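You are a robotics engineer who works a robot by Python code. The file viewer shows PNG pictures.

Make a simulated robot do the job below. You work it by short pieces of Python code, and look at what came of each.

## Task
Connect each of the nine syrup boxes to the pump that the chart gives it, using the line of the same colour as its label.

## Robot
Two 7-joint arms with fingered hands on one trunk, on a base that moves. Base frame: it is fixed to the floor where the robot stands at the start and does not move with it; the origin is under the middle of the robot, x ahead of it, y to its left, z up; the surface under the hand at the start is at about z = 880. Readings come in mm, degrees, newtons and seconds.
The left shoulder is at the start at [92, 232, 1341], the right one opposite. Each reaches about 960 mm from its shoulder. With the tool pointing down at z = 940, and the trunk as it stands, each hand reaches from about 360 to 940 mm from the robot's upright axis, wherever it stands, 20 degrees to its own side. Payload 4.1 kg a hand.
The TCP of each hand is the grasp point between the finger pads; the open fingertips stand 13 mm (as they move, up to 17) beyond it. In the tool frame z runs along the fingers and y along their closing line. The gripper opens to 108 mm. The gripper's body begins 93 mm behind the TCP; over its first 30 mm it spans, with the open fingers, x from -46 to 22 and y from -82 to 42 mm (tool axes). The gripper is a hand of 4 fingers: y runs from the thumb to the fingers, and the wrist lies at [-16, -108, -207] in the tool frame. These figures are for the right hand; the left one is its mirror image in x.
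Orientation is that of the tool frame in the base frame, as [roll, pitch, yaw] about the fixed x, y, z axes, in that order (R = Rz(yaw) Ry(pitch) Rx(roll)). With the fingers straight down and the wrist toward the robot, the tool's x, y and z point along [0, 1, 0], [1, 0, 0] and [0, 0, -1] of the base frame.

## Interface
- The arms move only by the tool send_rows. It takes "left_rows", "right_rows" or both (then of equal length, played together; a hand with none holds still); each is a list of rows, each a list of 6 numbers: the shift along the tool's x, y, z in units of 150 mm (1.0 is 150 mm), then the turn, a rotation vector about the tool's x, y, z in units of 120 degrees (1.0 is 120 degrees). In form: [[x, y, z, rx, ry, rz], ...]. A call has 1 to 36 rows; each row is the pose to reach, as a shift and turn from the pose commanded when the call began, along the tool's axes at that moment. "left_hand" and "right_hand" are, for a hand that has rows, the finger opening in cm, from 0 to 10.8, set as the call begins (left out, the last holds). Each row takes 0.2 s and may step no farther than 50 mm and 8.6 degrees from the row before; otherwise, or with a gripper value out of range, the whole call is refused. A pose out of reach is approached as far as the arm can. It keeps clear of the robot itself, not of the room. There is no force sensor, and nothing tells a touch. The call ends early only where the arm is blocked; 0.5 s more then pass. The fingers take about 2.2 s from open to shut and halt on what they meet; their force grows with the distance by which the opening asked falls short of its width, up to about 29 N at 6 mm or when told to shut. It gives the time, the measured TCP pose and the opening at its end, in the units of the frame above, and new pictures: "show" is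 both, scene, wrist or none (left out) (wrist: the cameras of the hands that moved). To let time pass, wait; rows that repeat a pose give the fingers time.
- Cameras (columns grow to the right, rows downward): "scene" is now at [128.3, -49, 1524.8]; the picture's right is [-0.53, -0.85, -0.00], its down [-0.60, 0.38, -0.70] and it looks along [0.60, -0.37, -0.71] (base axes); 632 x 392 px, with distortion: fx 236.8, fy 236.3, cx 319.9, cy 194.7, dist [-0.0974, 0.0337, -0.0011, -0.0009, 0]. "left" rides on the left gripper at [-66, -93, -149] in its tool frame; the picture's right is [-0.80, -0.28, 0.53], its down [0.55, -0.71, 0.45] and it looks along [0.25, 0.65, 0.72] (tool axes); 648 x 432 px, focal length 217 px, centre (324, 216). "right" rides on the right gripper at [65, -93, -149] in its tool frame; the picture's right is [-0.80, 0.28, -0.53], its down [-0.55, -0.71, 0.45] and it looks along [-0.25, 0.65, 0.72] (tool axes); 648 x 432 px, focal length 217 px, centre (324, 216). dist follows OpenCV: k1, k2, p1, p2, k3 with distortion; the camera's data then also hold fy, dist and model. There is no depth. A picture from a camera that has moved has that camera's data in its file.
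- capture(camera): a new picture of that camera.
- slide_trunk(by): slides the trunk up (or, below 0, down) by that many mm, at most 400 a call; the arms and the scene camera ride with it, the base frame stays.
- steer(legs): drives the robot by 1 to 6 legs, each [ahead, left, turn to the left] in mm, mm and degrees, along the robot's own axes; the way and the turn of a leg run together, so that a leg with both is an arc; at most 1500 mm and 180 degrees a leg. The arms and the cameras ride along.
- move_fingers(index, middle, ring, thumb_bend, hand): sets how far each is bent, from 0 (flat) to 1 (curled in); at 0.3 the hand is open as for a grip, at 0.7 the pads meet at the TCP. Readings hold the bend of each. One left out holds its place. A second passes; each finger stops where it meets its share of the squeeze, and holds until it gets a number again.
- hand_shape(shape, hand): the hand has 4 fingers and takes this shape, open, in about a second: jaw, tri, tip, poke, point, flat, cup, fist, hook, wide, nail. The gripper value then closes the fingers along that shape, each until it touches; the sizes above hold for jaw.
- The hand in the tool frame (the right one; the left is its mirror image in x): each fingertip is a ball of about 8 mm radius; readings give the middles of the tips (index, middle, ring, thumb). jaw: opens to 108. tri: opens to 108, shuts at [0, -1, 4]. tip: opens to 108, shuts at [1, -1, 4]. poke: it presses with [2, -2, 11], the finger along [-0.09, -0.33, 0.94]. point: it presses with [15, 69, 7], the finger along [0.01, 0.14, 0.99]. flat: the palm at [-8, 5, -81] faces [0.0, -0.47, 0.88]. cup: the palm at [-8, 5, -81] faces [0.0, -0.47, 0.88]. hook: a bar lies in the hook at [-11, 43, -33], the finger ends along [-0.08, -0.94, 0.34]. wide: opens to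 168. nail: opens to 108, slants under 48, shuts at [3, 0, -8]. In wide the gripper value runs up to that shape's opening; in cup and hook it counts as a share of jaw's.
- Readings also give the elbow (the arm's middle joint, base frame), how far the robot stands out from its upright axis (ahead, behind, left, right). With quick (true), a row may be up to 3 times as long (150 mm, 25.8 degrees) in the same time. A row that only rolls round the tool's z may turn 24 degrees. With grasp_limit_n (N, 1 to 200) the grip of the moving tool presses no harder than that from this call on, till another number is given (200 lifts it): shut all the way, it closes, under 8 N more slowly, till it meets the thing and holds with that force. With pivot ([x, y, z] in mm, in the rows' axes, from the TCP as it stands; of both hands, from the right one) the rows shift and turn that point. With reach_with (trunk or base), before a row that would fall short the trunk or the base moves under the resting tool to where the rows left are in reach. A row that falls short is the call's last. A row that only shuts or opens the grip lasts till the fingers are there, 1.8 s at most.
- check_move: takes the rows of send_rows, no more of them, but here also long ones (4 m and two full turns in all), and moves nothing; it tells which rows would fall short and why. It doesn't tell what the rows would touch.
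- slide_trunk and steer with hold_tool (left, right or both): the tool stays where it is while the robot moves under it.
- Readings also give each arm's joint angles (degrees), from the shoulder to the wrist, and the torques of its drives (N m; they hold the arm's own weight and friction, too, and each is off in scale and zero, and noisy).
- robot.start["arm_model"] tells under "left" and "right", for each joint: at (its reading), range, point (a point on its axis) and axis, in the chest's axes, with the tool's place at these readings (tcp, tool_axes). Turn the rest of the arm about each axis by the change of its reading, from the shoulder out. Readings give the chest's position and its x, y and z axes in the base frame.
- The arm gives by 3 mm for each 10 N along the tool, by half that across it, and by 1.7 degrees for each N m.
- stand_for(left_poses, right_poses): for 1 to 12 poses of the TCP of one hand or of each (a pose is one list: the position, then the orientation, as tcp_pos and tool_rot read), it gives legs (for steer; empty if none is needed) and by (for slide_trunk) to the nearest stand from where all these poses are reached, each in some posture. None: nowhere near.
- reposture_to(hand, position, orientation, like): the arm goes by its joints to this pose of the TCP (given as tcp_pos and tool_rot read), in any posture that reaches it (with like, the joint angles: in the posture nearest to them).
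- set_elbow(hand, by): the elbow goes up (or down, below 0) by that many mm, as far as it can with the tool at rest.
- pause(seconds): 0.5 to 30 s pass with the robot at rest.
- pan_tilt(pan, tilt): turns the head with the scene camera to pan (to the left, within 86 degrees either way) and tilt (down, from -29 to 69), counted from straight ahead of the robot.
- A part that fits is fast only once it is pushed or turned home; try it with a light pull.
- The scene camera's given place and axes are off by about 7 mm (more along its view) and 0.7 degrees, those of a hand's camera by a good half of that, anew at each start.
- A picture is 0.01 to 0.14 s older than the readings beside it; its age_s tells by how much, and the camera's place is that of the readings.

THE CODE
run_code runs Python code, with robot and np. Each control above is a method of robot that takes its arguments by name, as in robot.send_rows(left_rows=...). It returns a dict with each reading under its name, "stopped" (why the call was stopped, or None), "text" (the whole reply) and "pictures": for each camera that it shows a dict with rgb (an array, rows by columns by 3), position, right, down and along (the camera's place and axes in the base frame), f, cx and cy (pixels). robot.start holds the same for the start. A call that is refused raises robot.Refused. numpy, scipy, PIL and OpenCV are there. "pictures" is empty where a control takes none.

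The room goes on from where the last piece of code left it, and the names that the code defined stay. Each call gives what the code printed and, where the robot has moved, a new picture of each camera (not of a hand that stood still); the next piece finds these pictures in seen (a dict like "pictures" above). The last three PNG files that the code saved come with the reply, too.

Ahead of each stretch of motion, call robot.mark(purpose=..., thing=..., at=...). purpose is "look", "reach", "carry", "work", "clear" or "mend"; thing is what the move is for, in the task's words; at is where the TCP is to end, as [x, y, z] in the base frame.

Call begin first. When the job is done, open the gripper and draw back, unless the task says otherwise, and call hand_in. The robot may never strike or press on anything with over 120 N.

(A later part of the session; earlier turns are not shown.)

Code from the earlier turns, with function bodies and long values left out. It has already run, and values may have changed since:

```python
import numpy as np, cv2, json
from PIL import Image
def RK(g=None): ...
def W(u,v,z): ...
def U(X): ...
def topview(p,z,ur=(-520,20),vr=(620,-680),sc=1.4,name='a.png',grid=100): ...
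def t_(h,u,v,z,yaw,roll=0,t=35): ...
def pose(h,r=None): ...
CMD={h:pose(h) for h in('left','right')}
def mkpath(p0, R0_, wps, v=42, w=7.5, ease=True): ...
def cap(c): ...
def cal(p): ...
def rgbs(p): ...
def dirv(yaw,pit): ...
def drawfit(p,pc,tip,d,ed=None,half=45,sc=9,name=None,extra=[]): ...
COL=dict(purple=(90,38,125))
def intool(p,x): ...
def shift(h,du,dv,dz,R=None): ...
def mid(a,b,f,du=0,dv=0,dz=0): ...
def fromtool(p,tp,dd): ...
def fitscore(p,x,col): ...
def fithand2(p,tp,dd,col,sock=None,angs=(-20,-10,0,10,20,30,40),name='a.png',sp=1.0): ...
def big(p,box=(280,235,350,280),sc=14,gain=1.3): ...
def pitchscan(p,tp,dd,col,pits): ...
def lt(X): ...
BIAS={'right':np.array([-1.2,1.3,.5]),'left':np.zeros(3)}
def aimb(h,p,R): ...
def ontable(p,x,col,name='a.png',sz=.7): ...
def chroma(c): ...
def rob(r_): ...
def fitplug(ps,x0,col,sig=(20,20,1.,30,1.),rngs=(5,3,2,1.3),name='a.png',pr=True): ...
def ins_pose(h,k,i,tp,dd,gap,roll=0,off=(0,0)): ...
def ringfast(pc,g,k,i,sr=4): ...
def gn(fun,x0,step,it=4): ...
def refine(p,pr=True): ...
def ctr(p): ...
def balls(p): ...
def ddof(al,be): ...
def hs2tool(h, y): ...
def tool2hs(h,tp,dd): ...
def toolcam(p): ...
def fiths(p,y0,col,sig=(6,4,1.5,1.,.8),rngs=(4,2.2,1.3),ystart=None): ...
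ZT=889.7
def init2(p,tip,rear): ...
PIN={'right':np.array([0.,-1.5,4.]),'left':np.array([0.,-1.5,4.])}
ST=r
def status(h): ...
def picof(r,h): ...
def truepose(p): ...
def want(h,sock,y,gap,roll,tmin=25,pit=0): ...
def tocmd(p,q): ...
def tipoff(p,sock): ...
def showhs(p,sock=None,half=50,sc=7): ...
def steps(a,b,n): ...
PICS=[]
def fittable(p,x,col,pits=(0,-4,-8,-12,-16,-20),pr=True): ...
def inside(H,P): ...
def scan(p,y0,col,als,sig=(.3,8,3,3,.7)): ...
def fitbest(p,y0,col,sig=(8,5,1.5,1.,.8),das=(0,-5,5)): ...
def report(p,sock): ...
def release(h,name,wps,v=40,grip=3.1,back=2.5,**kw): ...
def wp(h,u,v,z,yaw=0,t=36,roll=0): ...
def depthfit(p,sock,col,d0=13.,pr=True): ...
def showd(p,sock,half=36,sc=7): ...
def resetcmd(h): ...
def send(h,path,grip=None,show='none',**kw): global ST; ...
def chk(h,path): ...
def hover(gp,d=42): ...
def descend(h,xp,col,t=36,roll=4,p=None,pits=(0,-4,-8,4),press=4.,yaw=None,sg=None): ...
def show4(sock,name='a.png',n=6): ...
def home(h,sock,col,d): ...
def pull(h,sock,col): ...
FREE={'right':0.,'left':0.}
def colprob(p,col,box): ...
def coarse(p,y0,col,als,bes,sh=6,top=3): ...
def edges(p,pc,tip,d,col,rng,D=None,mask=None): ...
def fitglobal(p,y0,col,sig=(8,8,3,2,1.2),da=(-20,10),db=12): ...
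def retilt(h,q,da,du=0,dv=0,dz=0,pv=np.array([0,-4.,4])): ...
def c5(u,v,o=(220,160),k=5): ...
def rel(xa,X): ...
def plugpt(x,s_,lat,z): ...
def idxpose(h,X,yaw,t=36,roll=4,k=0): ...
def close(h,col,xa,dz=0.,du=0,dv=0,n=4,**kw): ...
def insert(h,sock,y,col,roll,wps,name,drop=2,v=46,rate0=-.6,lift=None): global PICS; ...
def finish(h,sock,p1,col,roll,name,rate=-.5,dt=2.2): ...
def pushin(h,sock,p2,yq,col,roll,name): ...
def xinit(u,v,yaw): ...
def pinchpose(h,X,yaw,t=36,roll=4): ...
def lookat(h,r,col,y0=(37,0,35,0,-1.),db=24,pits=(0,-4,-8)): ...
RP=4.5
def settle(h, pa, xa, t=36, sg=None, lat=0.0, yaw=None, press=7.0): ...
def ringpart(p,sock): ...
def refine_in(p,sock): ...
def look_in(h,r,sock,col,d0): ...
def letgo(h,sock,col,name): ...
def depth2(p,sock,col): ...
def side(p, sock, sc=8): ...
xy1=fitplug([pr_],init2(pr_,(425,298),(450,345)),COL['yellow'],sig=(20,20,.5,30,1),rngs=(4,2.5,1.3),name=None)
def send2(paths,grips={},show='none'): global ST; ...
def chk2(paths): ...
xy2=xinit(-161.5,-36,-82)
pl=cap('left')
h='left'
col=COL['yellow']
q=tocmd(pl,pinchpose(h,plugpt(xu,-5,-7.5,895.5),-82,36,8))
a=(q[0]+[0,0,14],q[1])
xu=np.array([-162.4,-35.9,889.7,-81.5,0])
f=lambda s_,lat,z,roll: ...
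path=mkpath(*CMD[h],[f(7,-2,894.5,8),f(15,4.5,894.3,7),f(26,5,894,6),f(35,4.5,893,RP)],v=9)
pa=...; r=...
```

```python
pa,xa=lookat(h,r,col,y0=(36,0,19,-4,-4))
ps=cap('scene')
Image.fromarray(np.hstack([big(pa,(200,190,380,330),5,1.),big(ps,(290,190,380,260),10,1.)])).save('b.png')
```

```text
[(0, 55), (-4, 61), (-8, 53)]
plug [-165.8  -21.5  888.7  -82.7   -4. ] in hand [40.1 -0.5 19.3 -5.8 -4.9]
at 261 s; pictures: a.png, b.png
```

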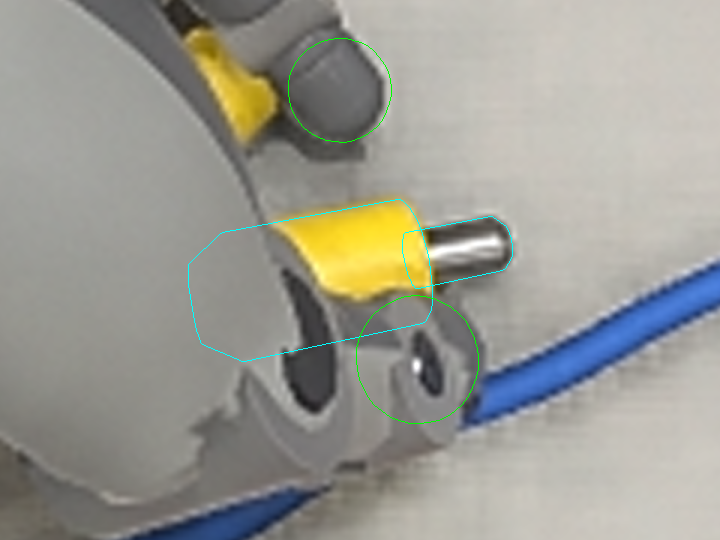

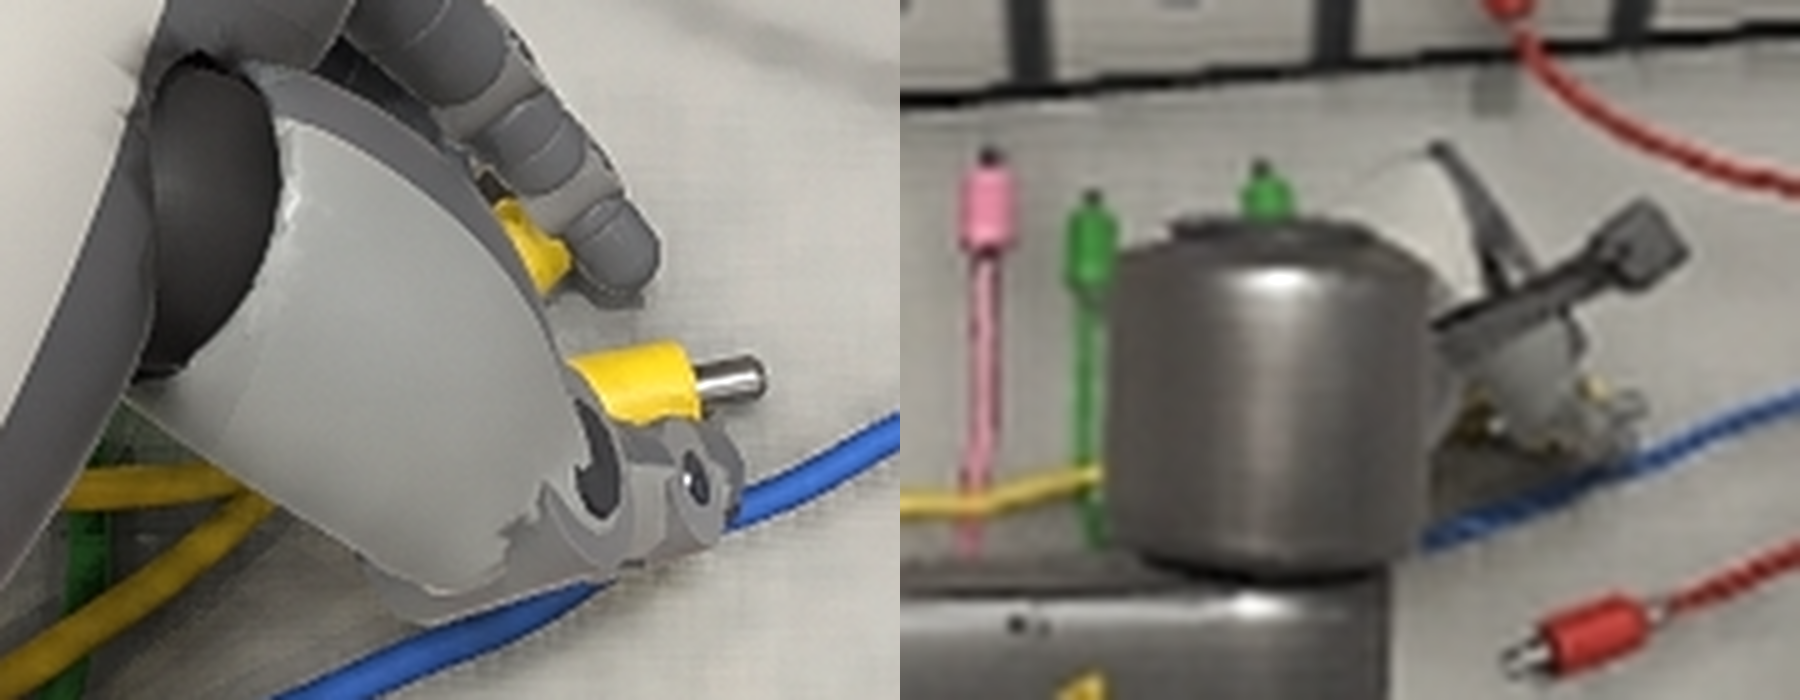

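```python
xu=xa.copy();xu[2]=ZT;xu[4]=0
f=lambda s_,lat,z,roll:tocmd(pa,pinchpose(h,plugpt(xu,s_,lat,z),-82,36,roll))
print(U(truepose(pa)[0]+truepose(pa)[1]@PIN[h]),U(plugpt(xu,19.3,0,890)))
path=[f(17,6,895.5,5),f(17,8,895.5,5),f(21,8.5,895.5,5),f(28,8.5,895,5),f(33,8,894.5,5),f(35.5,7,894.5,RP)]
r=send(h,path,grip=4.2,show='wrist');status(h)
pa,xa=lookat(h,r,col,y0=(36,0,33,-7,-4))
Image.fromarray(big(pa,(200,190,380,330),5,1.)).save('b.png')
```

```text
[-163.5   -2.1  894.5] [-168.2   -2.4  890. ]
l 6 rows err [-0.4 -0.6  1.2] open 41.2 q [ 63   5 -94  83  14 -48 128]
pinch [-164.2   14.   893.1] [[-0.3, 29.1, 4.0], [8.4, -3.8, -49.8], [26.8, -7.8, -60.5], [1.2, -28.6, 3.2]] [26.0, -0.44, 8.62, 4.84, -1.33, 0.13, -0.28] t 263.2
[(0, 79), (-4, 86), (-8, 73)]
plug [-171.7  -13.4  888.6  -84.3   -4. ] in hand [ 40.4  -1.7  26.6 -11.9  -3.5]
at 263 s; pictures: scene, left, a.png, b.png
```

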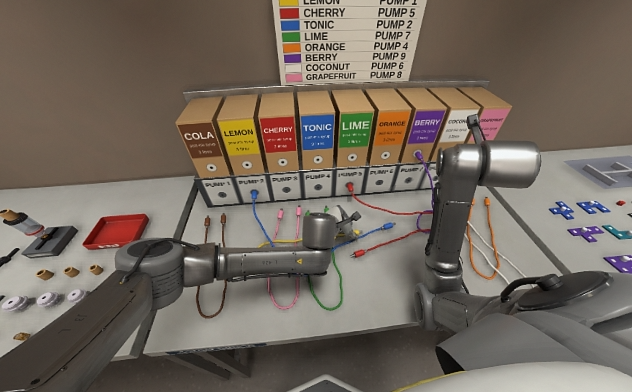

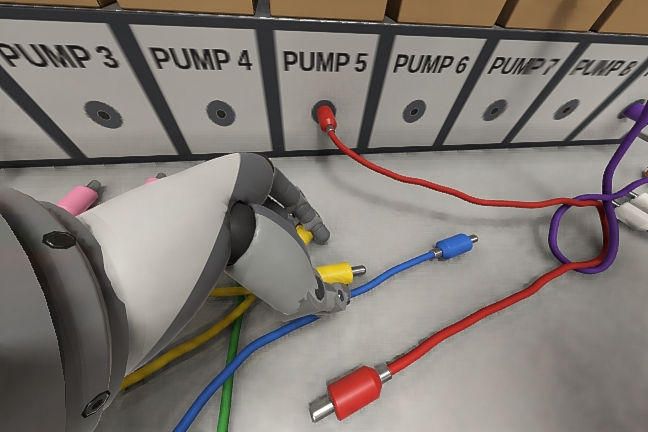

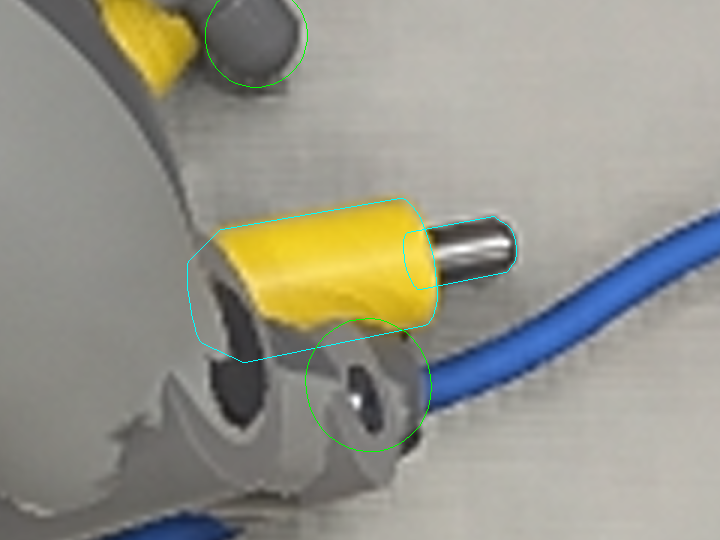

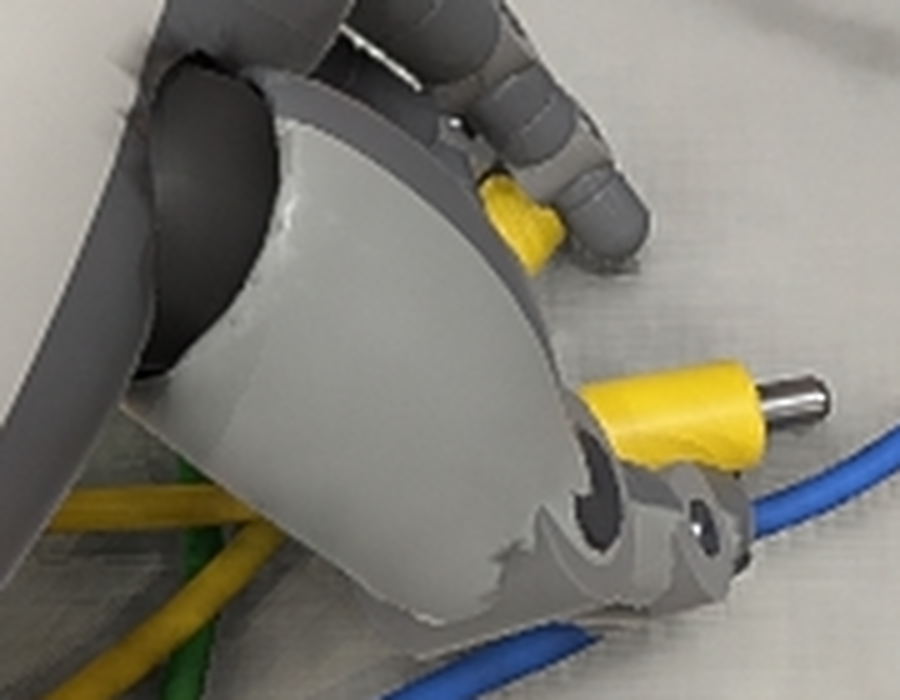

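```python
im=topview(cal(pa),885,ur=(-260,-60),vr=(130,-170),sc=4,name=None,grid=20)
for tpt in pa['tips'][[0,3]]:
    t,R=truepose(pa);X=U(t+R@tpt);print(X);cv2.circle(im,(int((130-X[1])*4),int((-60-X[0])*4)),32,(0,255,0),1)
for s_ in(0,14.5,40.8):
    X=U(plugpt(xa,s_,0,890));cv2.circle(im,(int((130-X[1])*4),int((-60-X[0])*4)),int(4*(4 if s_==0 else 8.8)),(0,255,255),1)
Image.fromarray(im).save('a.png')
```

```text
[-133.5   18.   891. ]
[-190.7   12.   895.2]
at 263 s; pictures: a.png
```

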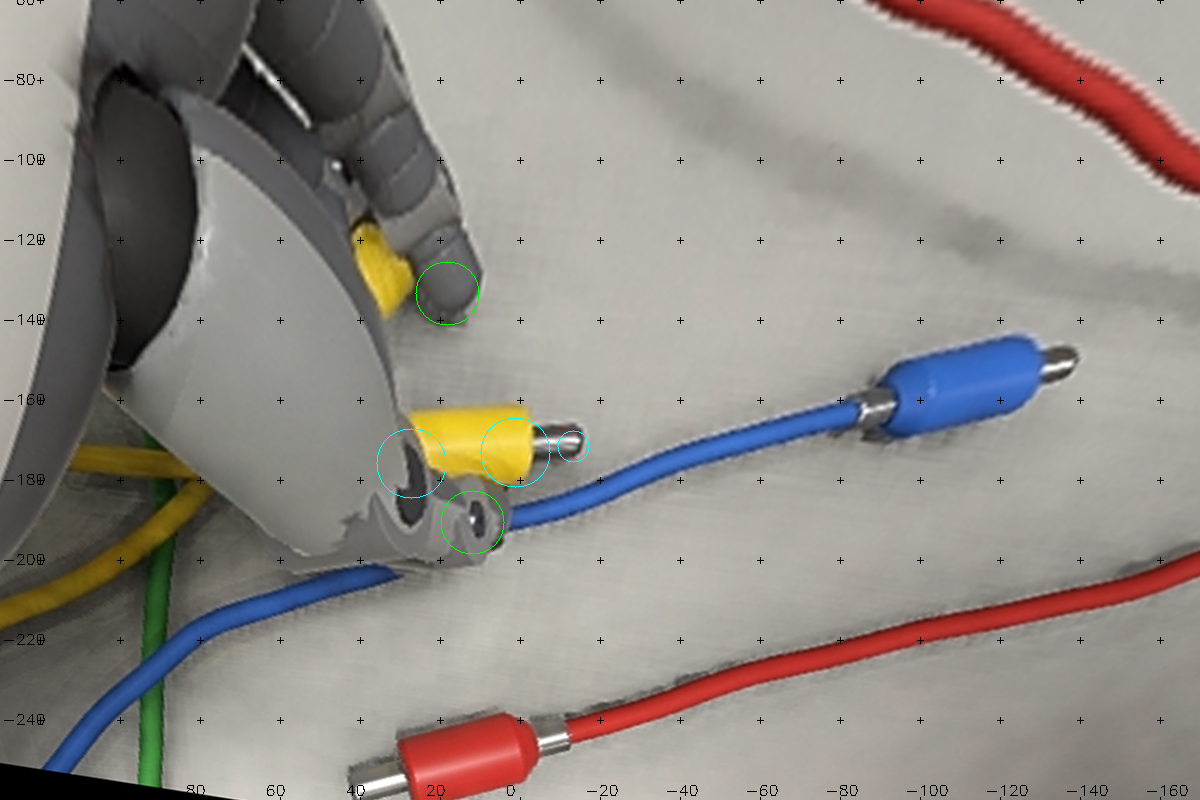

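```python
xu=xa.copy();xu[2]=ZT;xu[4]=0
c0=tocmd(pa,pinchpose(h,plugpt(xu,26.6,0,893),-83,36,RP))
c1=tocmd(pa,pinchpose(h,W(-148,-18,893),-72,36,RP))
path=steps(CMD[h],c0,3)+[c0]+mkpath(*c0,[c1],v=14)
if chk(h,path):
    robot.mark(purpose='work',thing='yellow line',at=list(map(float,c1[0])))
    r=send(h,path,grip=1.2,show='wrist');status(h)
    pa,xa=lookat(h,r,col,y0=(38,0,27,0,-3))
    Image.fromarray(big(pa,(200,190,380,330),5,1.)).save('b.png')
```

```text
9 every row is in reach
l 9 rows err [-1.5  0.6  2.9] open 16.5 q [ 65  -3 -95  77  14 -56 137]
pinch [-149.6  -16.9  894.6] [[-1.3, 13.4, 4.7], [10.1, -3.3, -62.9], [26.6, -4.1, -70.8], [-0.5, -14.1, 2.3]] [25.9, -2.77, 8.78, 4.94, -1.9, 0.13, -0.26] t 265.5
[(0, 67), (-4, 65), (-8, 48)]
plug [-139.2  -40.6  889.7  -72.8   -0.1] in hand [35.9 -0.6 25.8  1.6 -4.7]
at 266 s; pictures: scene, left, a.png, b.png
```

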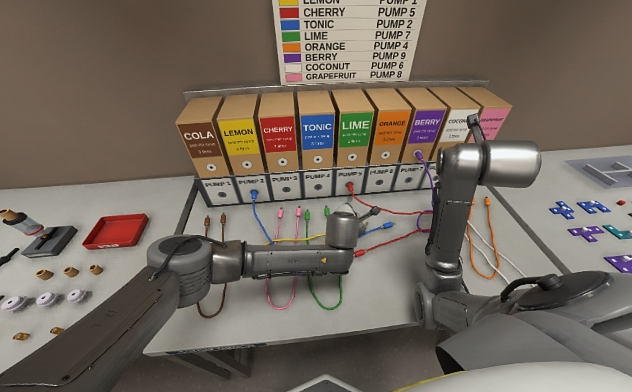

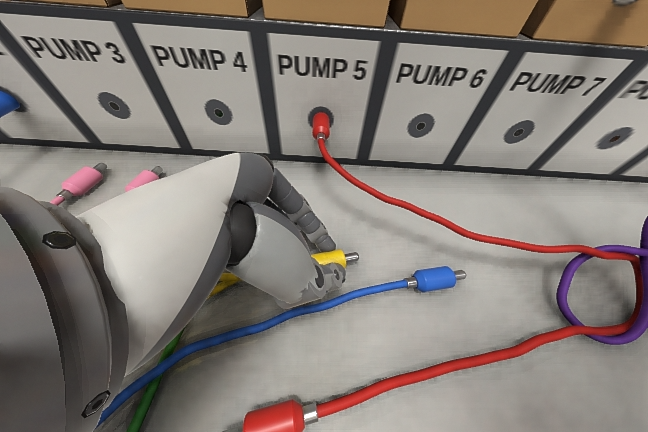

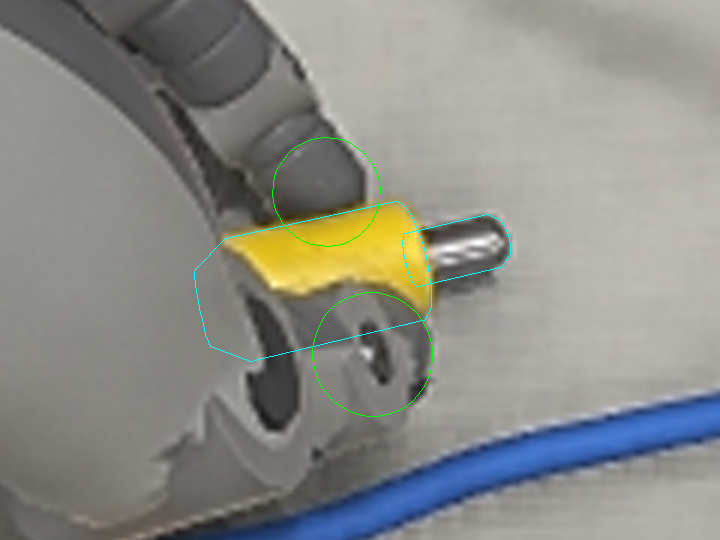

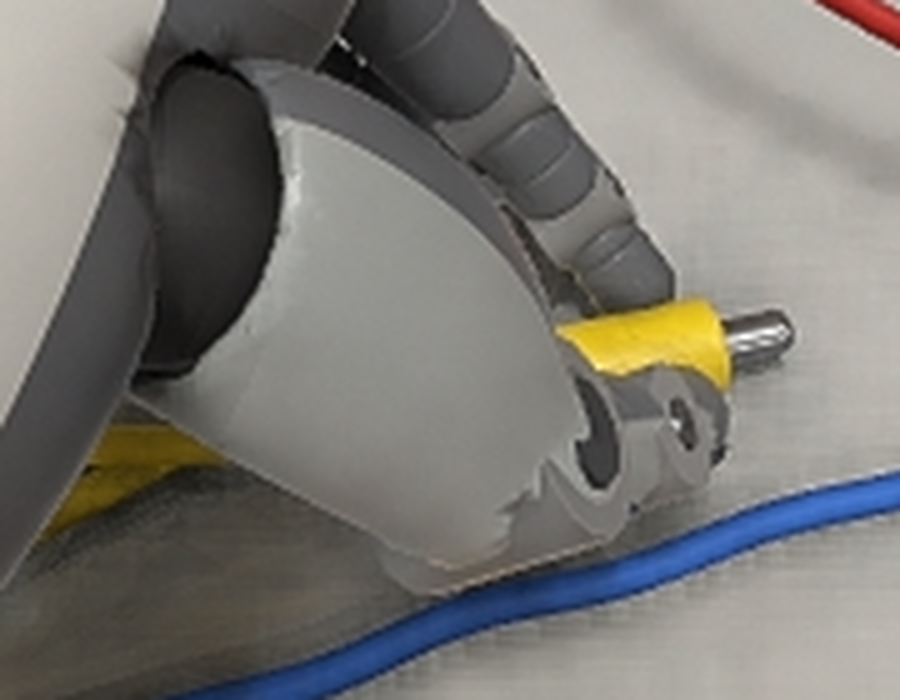

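```python
xu=xa.copy()
f=lambda s_,lat,z:tocmd(pa,pinchpose(h,plugpt(xu,s_,lat,z),-73,36,RP))
path=[CMD[h],f(27,0,894.5),f(32,0,893.5),f(35,0,891),f(34.8,0,887.5),f(34.5,0,885.7)]
robot.mark(purpose='reach',thing='yellow line',at=list(map(float,path[-1][0])))
r=send(h,path,grip=2.8,show='wrist');status(h)
pa,xa=lookat(h,r,col,y0=(36,0,35,0,-1))
print(U(truepose(pa)[0]+truepose(pa)[1]@PIN[h]))
```

```text
l 6 rows err [ 1.4 -2.   6.6] open 29.5 q [ 64  -2 -95  76  13 -54 138]
pinch [-146.6  -10.4  889.4] [[-1.4, 20.7, 2.9], [9.9, -3.6, -50.3], [26.8, -7.9, -59.6], [1.4, -21.9, 2.9]] [15.12, -1.0, 2.08, 3.76, 2.11, -0.45, -0.73] t 268.7
[(0, 85), (-4, 68), (-8, 51)]
plug [-143.3  -35.7  889.7  -75.3   -0. ] in hand [36.5 -2.6 26.2 -5.9  0.2]
[-145.8   -9.   889.1]
at 269 s; pictures: scene, left, a.png
```

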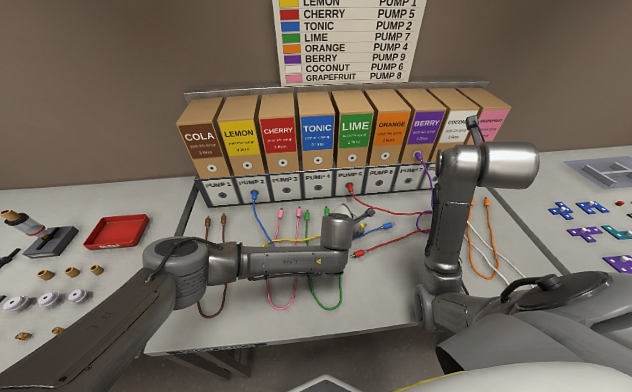

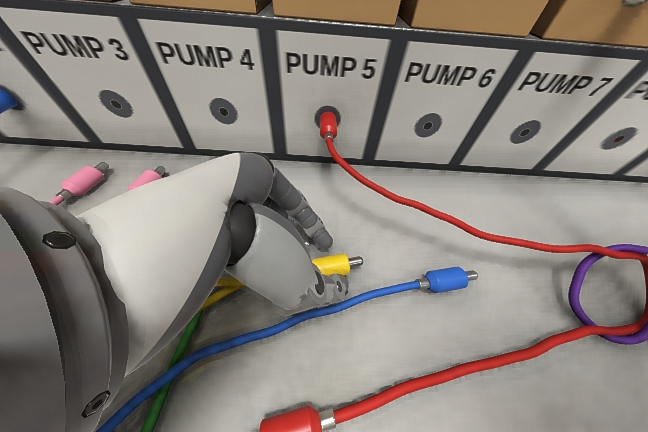

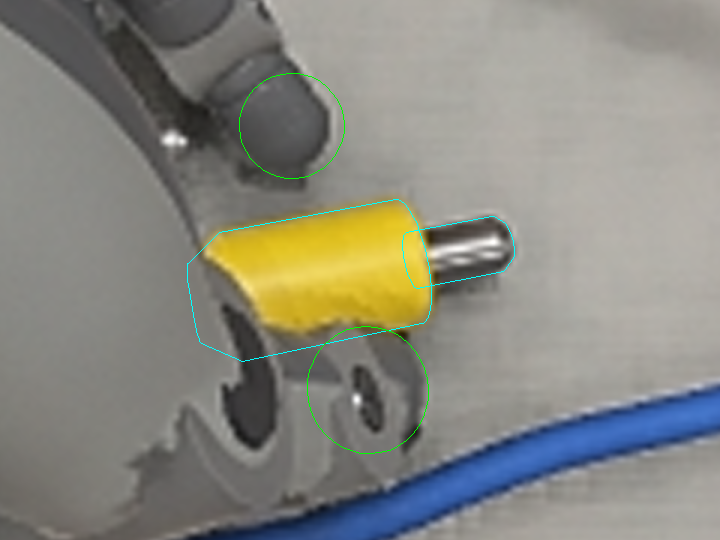

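```python
im=topview(cal(pa),889.7,ur=(-220,-60),vr=(130,-110),sc=5,name=None,grid=20)
for tpt in pa['tips'][[0,3]]:
    t,R=truepose(pa);X=U(t+R@tpt);print(X);cv2.circle(im,(int((130-X[1])*5),int((-60-X[0])*5)),40,(0,255,0),1)
im=(255*(im/255.)**.7).astype(np.uint8)
Image.fromarray(im).save('a.png')
Image.fromarray(big(seen['scene'],(290,195,380,255),12,1.)).save('b.png')
```

```text
[-124.4   -2.8  889.3]
[-165.7  -13.4  890.6]
at 269 s; pictures: a.png, b.png
```

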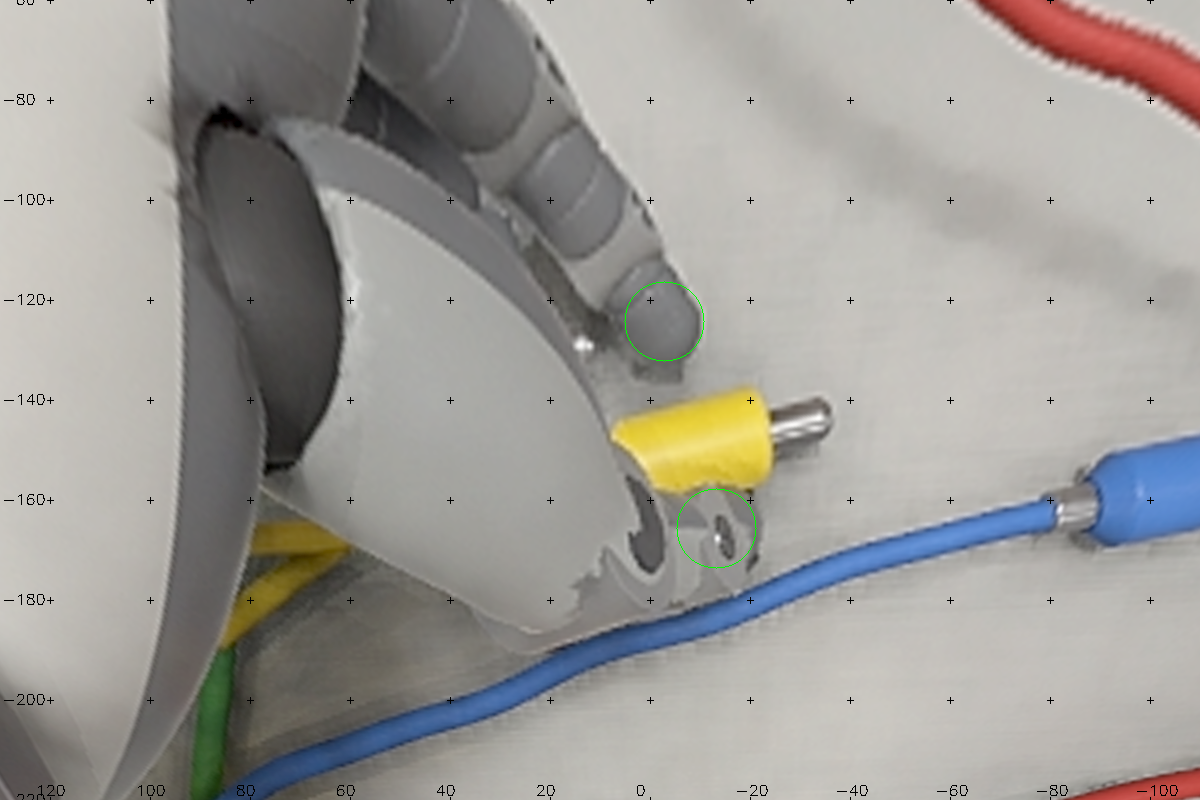

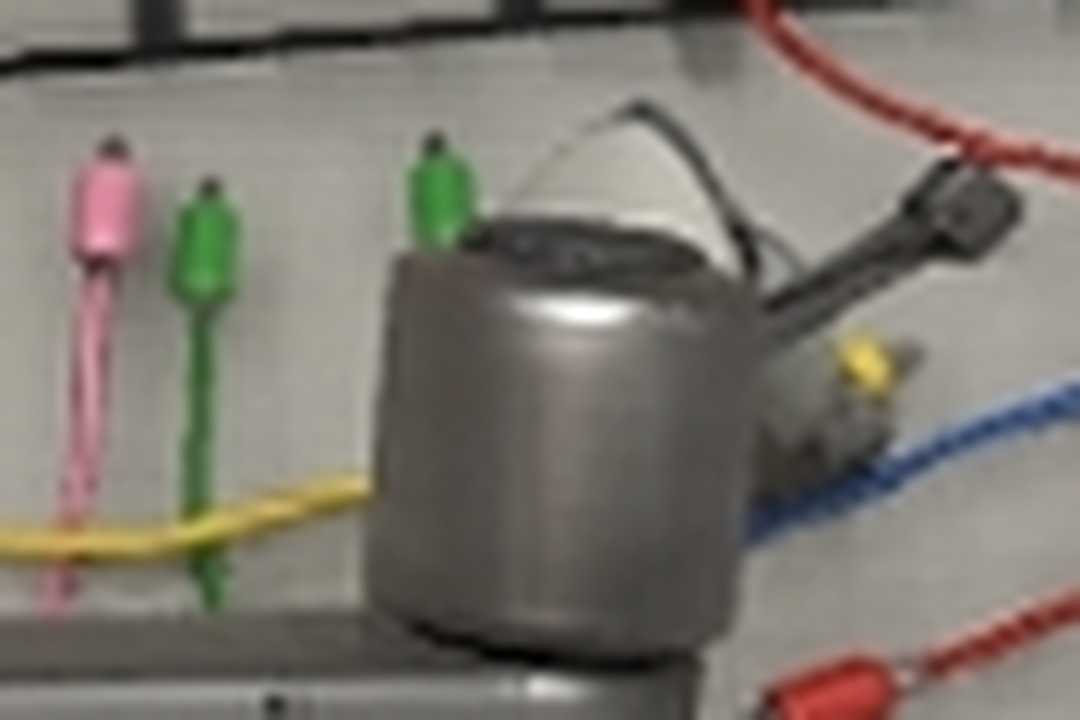

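```python
def freecmd(h,p,q,ef=None):
    # command for pose q (true) in free air: camera offset from picture p, servo error from BIAS
    t,R=truepose(p);m=p['tool'];ef=BIAS[h] if ef is None else np.array(ef)
    return q[0]+m[0]-t-RK()[1]@ef,(m[1]@R.T)@q[1]
BIAS['left']=np.array([-.8,0,1.6])
xu=xa.copy()
f=lambda s_,lat,z:freecmd(h,pa,pinchpose(h,plugpt(xu,s_,lat,z),-75,36,RP))
path=[f(26.2,3,893.5),f(27,-.5,894),f(32,-.5,894),f(36,0,893.5),f(36,0,892),f(36,0,888.5),f(36,0,885.5)]
r=send(h,path,grip=2.5,show='wrist');status(h)
pa,xa=lookat(h,r,col,y0=(36,0,34,0,-1))
print(U(truepose(pa)[0]+truepose(pa)[1]@PIN[h]))
```

```text
l 7 rows err [0.2 1.2 5.5] open 25.1 q [ 64   0 -96  78  13 -52 137]
pinch [-152.3   -1.   889.7] [[-1.6, 18.3, 3.6], [9.9, -3.6, -50.3], [27.3, -7.5, -59.5], [2.2, -20.7, 3.2]] [18.06, -0.24, 3.3, 5.51, 1.15, -0.17, -0.53] t 270.7
[(0, 92), (-4, 85), (-8, 60)]
plug [-147.1  -34.9  889.7  -78.2   -0.1] in hand [36.6 -3.  34.7 -4.5 -0.2]
[-151.3   -0.1  889.7]
at 271 s; pictures: scene, left, a.png
```

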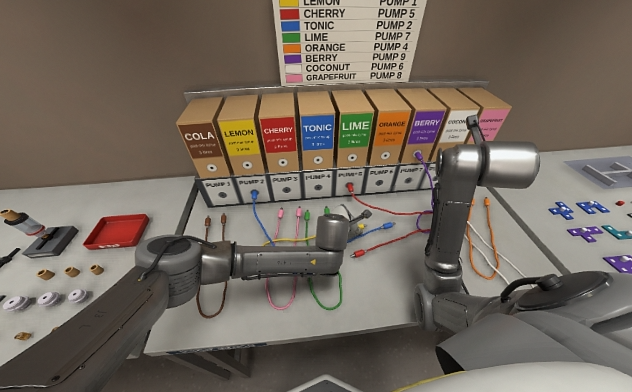

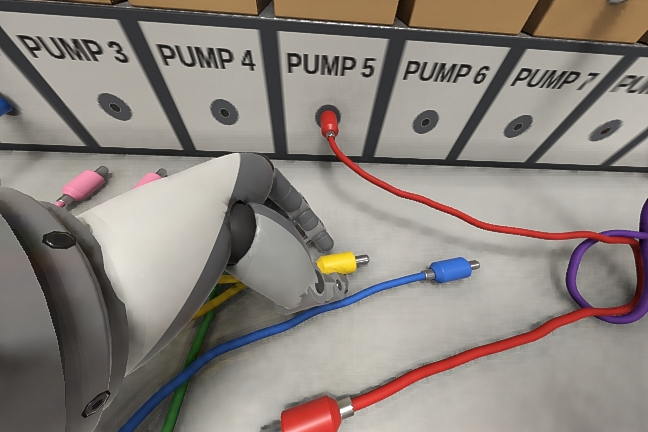

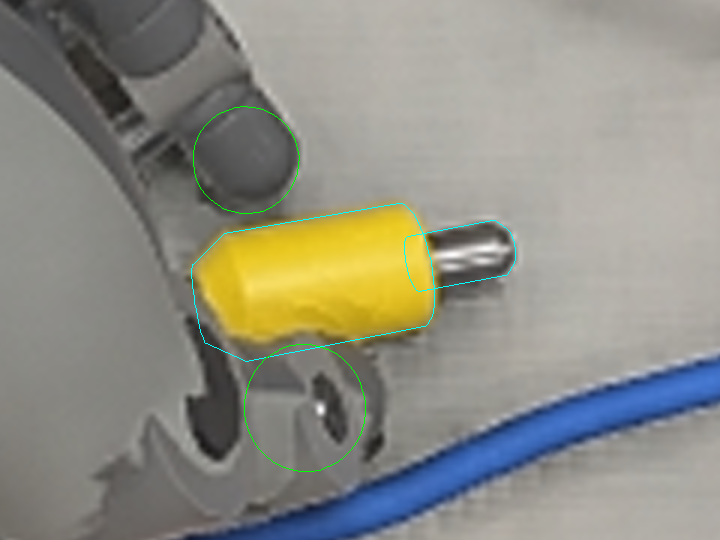

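```python
sock=('B',2);yq=np.array([33,-2,35,-1,-.5])
for roll in(5,15):
    wps=[wp(h,-165,50,1000,-58,36,5),wp(h,-155,190,1070,-28,36,roll*.7),wp(h,-100,315,1066,-4,34,roll)]
    pre=aimb(h,*want(h,sock,yq,16,roll));chk(h,mkpath(*CMD[h],[shift(h,0,0,35)]+wps+[pre,aimb(h,*want(h,sock,yq,-18,roll))],v=38))
    print(roll,t_(h,-50,336,1061,0,roll,33),'|',t_(h,-20,336,1061,0,roll,27))
Rb,y=close(h,col,xa,dz=-.5)
```

```text
16 every row is in reach
5 [  46  -17  -21   73  -36 -102  115] e0 m6 | [  55  -17  -18   61  -30 -102  115] e0 m6
16 every row is in reach
15 [  46  -16  -18   78  -27 -103  117] e0 m7 | [  54  -15  -15   66  -22 -103  115] e0 m8
l 4 rows err [ 1.  -0.7  6.8] open 11.5 q [ 64   0 -96  78  13 -52 137]
pinch [-151.5   -3.   890.5] [[-2.3, 11.9, 4.3], [10.4, -3.1, -61.8], [27.3, -5.5, -70.1], [0.4, -13.8, 3.2]] [18.13, -1.64, 3.13, 5.61, 0.66, 0.16, -0.65] t 272.8
in hand [37.3 -1.1 31.6 -0.6 -2.2] [(86, 37.3)]
at 273 s; pictures: scene, left, a.png
```

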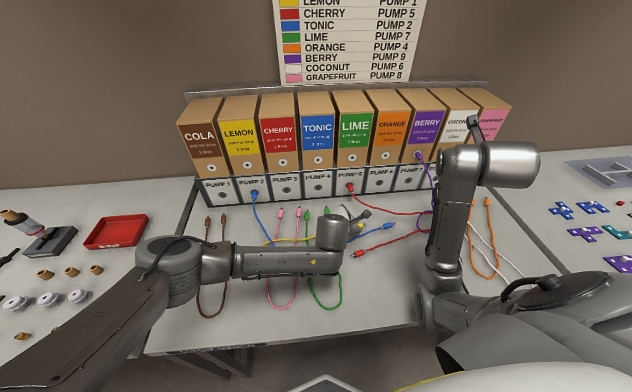

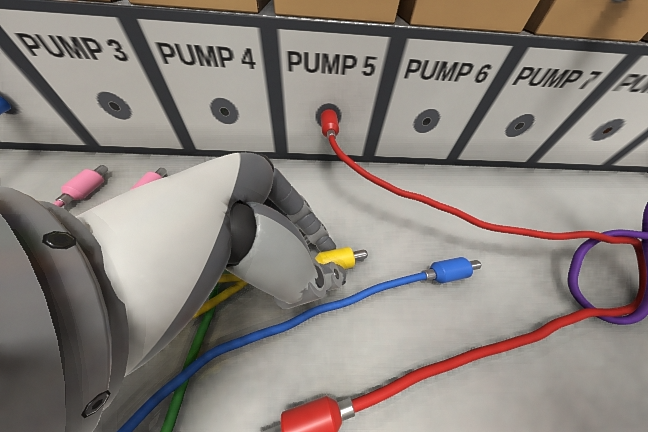

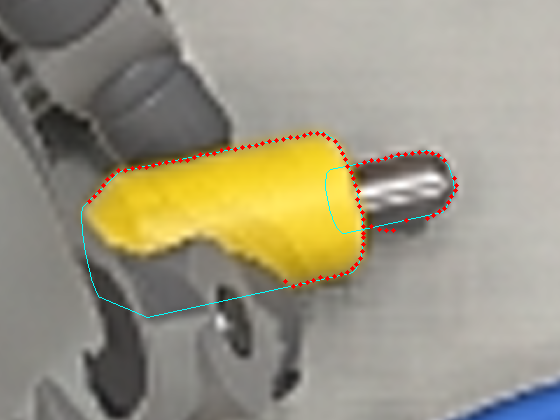

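```python
for p in PICS: print(p['cam'],p['tips'][[0,3]].tolist(),p.get('y'),round(p['t'],1))
xb=fittable(Rb,xa,col,pits=(0,-2,-4));print(xb,tool2hs(h,*intool(Rb,xb)),U(truepose(Rb)[0]+truepose(Rb)[1]@PIN[h]))
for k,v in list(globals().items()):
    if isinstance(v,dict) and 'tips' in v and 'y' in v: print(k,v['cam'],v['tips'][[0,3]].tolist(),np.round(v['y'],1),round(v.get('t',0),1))
```

```text
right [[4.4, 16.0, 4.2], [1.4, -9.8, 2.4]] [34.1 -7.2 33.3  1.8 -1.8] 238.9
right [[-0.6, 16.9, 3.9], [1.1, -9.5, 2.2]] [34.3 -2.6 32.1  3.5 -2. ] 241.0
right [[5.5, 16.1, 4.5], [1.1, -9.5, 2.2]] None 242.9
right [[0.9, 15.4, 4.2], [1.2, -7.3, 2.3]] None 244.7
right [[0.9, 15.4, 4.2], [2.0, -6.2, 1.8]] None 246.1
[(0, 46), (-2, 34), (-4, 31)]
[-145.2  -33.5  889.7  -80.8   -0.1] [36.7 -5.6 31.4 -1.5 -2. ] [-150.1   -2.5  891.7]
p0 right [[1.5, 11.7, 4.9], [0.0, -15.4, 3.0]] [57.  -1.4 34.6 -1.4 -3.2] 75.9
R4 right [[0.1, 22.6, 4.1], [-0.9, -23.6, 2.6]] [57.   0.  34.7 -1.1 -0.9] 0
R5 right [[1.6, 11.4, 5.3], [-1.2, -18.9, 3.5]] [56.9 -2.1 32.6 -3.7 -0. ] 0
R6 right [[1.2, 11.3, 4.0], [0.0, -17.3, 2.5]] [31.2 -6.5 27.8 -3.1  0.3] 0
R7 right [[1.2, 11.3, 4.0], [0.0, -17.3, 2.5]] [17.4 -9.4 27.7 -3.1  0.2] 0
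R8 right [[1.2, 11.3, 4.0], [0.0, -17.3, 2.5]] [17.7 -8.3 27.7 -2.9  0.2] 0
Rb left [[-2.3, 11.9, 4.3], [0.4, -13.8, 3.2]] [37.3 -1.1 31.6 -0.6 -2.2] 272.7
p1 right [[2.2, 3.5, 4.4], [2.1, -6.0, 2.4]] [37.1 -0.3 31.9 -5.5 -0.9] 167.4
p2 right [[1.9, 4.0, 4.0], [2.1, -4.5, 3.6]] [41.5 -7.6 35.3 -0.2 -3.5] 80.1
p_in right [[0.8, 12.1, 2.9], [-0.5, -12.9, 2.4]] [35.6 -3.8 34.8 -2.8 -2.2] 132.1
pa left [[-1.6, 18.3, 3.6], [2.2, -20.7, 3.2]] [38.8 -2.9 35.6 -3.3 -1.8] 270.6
at 273 s; pictures: none, as the robot has not moved
```

```python
xu=xb.copy()
f=lambda s_,lat,z:freecmd(h,Rb,pinchpose(h,plugpt(xu,s_,lat,z),-77,36,3.))
path=[f(31.5,0,891),f(32,-1,894),f(36,-1,894),f(38.5,-1,893.5),f(38.5,-1,892),f(38.5,-1,888.5),f(39,-1,884)]
robot.mark(purpose='mend',thing='yellow line',at=list(map(float,path[-1][0])))
r=send(h,path,grip=2.5,show='wrist');status(h)
pa,xa=lookat(h,r,col,y0=(36,0,38,0,-1))
print(U(truepose(pa)[0]+truepose(pa)[1]@PIN[h]))
```

```text
l 7 rows err [-0.  -0.   8.2] open 27.3 q [ 64   2 -96  79  11 -51 136]
pinch [-153.     4.4  889.3] [[-1.0, 20.0, 4.7], [8.8, -3.2, -51.0], [26.7, -6.8, -59.9], [0.6, -20.5, 3.0]] [16.58, -0.58, 1.67, 2.64, 1.26, -0.26, -0.65] t 274.7
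[(0, 105), (-4, 105), (-8, 93)]
plug [-146.   -29.2  888.7  -78.3   -4. ] in hand [40.3 -1.1 35.2 -2.   1.9]
[-152.7    5.4  889.2]
at 275 s; pictures: scene, left, a.png
```

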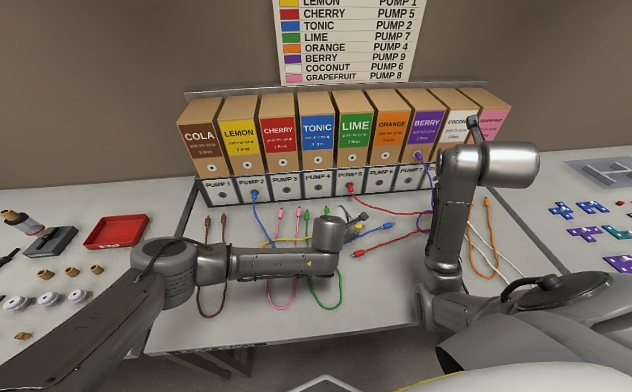

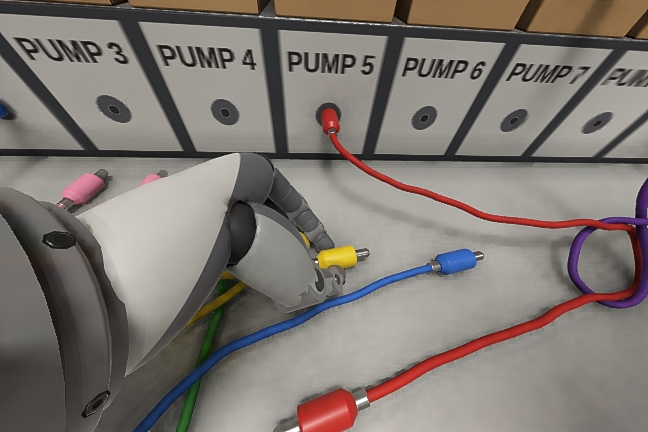

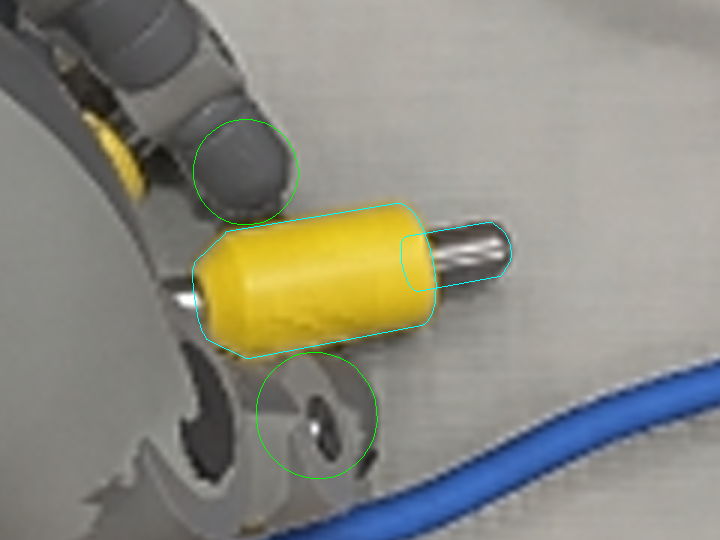

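```python
robot.mark(purpose='reach',thing='yellow line',at=list(map(float,CMD[h][0])))
Rb,y=close(h,col,xa,dz=-.5,du=-.6,dv=3.)
print(U(truepose(Rb)[0]+truepose(Rb)[1]@PIN[h]))
```

```text
l 4 rows err [-1.9 -2.7  7.3] open 19.3 q [ 64   2 -96  79  11 -51 135]
pinch [-155.4    4.6  888. ] [[-2.1, 12.7, 2.0], [8.7, -2.9, -62.8], [28.5, -5.4, -70.4], [0.2, -13.4, 1.8]] [17.84, 3.54, 3.43, 2.35, 0.83, -1.19, -0.57] t 276.9
in hand [39.6 -1.5 35.3  0.7  2.8] [(81, 39.6)]
[-155.     5.8  887.9]
at 277 s; pictures: scene, left, a.png
```

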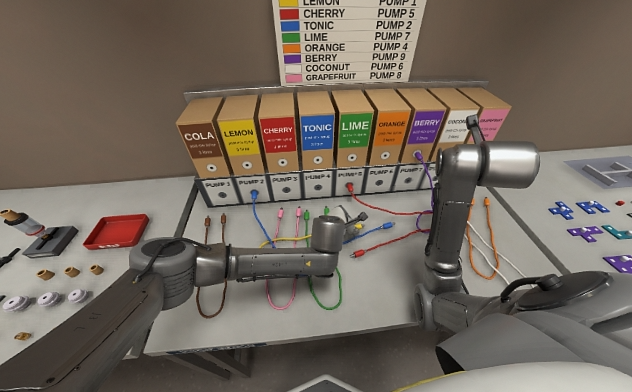

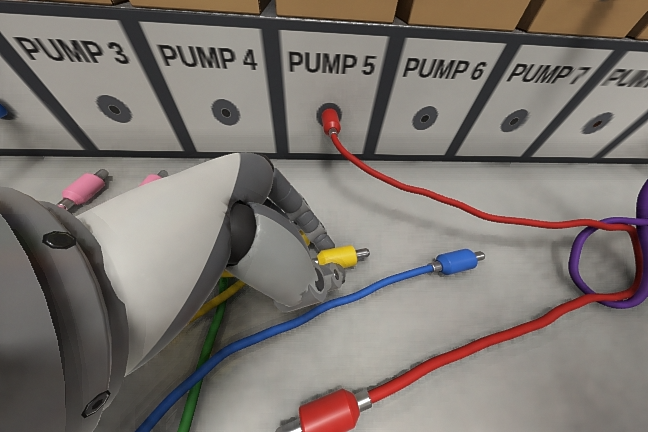

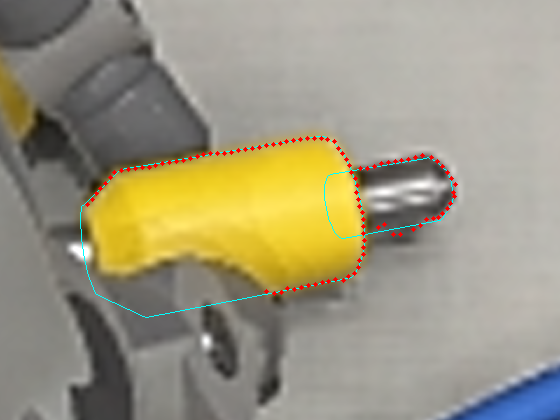

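```python
roll=8
wps=[wp(h,-165,50,1000,-58,36,5),wp(h,-155,190,1070,-28,36,roll*.7),wp(h,-100,315,1066,-4,34,roll)]
ok=insert(h,sock,y-[2,0,0,0,1],col,roll,wps,'yellow line',lift=shift(h,0,0,35),v=38);print(ok);show4(sock)
```

```text
l 15 rows err [-1.  -3.3 -0.5] open 18.3 q [  67   16  -69   91   27 -110  166]
sockets P3 B1 B2 B3 v [0.58, 0.47, 0.19, -0.08, 0.07, -0.03]
t 281.2 y [36.4  0.2 35.7  3.5  1.7] score [(83, 36.4), (83, 36.4), (84, 36.4)] tip off [-15.2  -0.3  -3.6] [ 1.6 -0.9]
l 2 rows err [-1.6 -1.4  0.1] open 17.7 q [  68   17  -69   90   27 -109  163]
sockets P3 B1 B2 B3 v [-0.4, 0.37, 0.51, -0.07, -0.0, 0.01]
t 283.7 y [31.1  5.9 36.8  1.8  1.2] score [(44, 31.1)] tip off [-10.    4.7   2.2] [6.2 3.3]
False
at 284 s; pictures: scene, left, a.png
```

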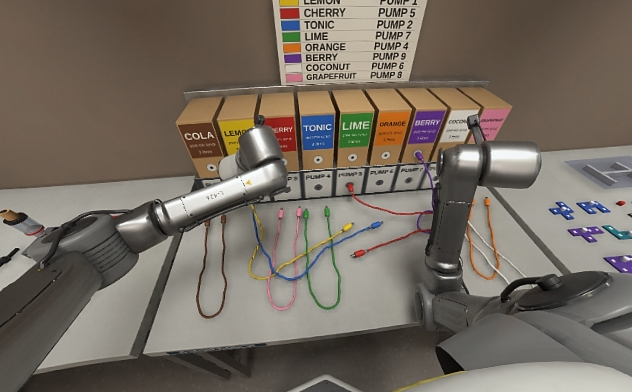

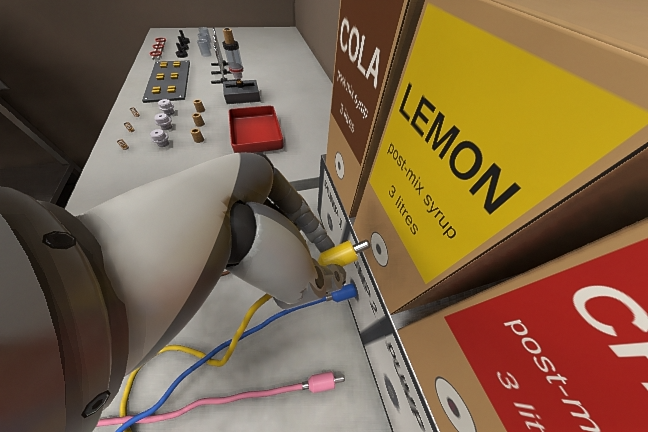

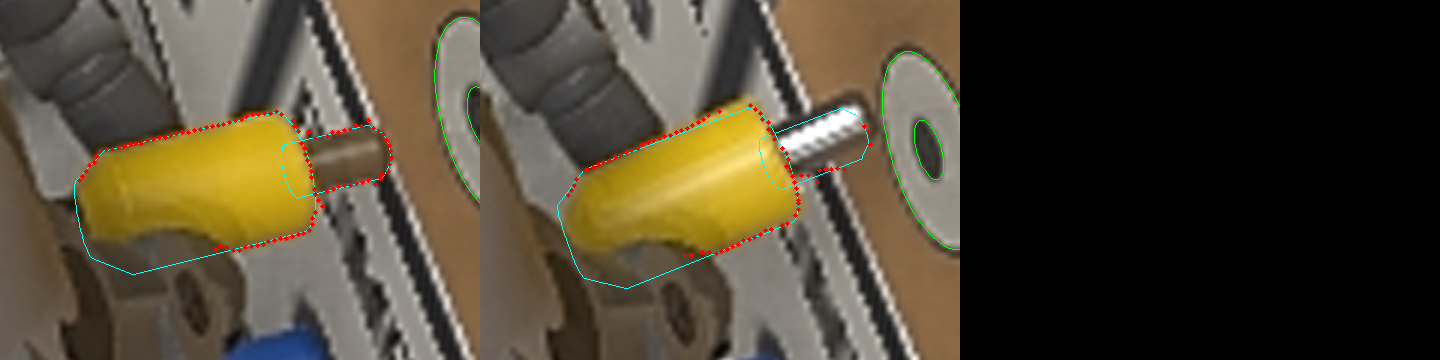

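```python
p2=PICS[-1];p3=picof({**ST,'pictures':{'left':seen['left']}},h) if False else None
p3=seen['left'];p3['cam']=h;p3['tool']=pose(h);p3['tips']=np.array(ST[h+'_fingertips']);p3['cmd']=CMD[h];p3['t']=ST['time_s']+.5;refine(p3)
for p in(p2,p3):
    y3=fitglobal(p,PICS[0]['y']*[1,1,1,1,1]-[8,0,0,0,0],col,sig=(12,8,2,1.5,1.),da=(-24,8));report(p,sock);print(p['sd'],p['tips'][[0,3]])
PICS.append(p3);show4(sock)
print(PICS[0]['tips'][[0,3]])
```

```text
sockets P3 B1 B2 B3 v [-0.47, 0.24, 0.54, -0.07, -0.01, 0.0]
t 283.7 y [15.3  1.1 37.8  1.5  1.1] score [(87, 15.4), (88, 15.4), (89, 15.3)] tip off [-11.1   2.7  12.6] [ 3.8 19.6]
[0.9 0.6 0.1 0.3 0.6] [[ -1.   13.7   3.2]
 [ -0.6 -15.3   2.7]]
t 284.3 y [16.5  0.6 37.8  1.7  0.9] score [(89, 15.6), (92, 16.5), (88, 16.9)] tip off [-10.9   2.6  11.8] [ 3.  18.4]
[0.9 0.6 0.1 0.5 0.7] [[ -1.   13.7   3.2]
 [ -0.6 -15.3   2.7]]
[[ -1.   13.7   3.2]
 [ -0.3 -14.9   0.9]]
at 284 s; pictures: a.png
```

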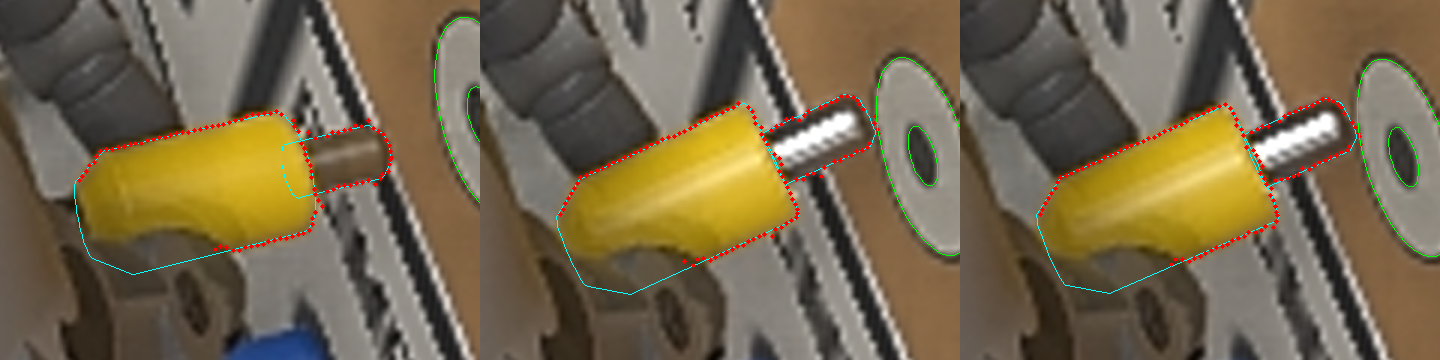

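```python
yq=np.array([16,.8,37.8,1.6,1.]);roll=12
for g,pit in((10,6),(-14.5,1)):
    q=want(h,sock,yq,g,roll,tmin=5,pit=pit);print('cam',U(q[0]+q[1]@[-66,-93,-149]))
q=tocmd(p3,want(h,sock,yq,10,roll,tmin=5,pit=6))
robot.mark(purpose='carry',thing='yellow line',at=list(map(float,q[0])))
r=send(h,mkpath(*CMD[h],[q],v=8,w=4.5,ease=False),show='wrist');p4=picof(r,h);refine(p4)
y4=fitglobal(p4,yq,col,sig=(8,3,1.5,1.2,.7),da=(-12,4),db=6);PICS.append(p4);report(p4,sock);print(p4['tips'][[0,3]]);show4(sock)
```

```text
cam [ -44.3  276.7 1238.5]
cam [  -5.6  277.  1240.8]
l 4 rows err [-1.1 -1.3  1.4] open 17.6 q [  70   16  -64   85   40 -109  154]
sockets B1 B2 B3 v [1.17, 0.61, 0.01, -0.08, 0.07, -0.05]
t 285.6 y [14.5 -3.  36.5  3.3  1.3] score [(82, 14.3), (83, 14.5), (76, 14.9)] tip off [-9.6 -1.6  2.5] [-2.1  7.7]
[[ -2.3  13.6   3.6]
 [ -0.6 -15.3   2.7]]
at 286 s; pictures: scene, left, a.png
```

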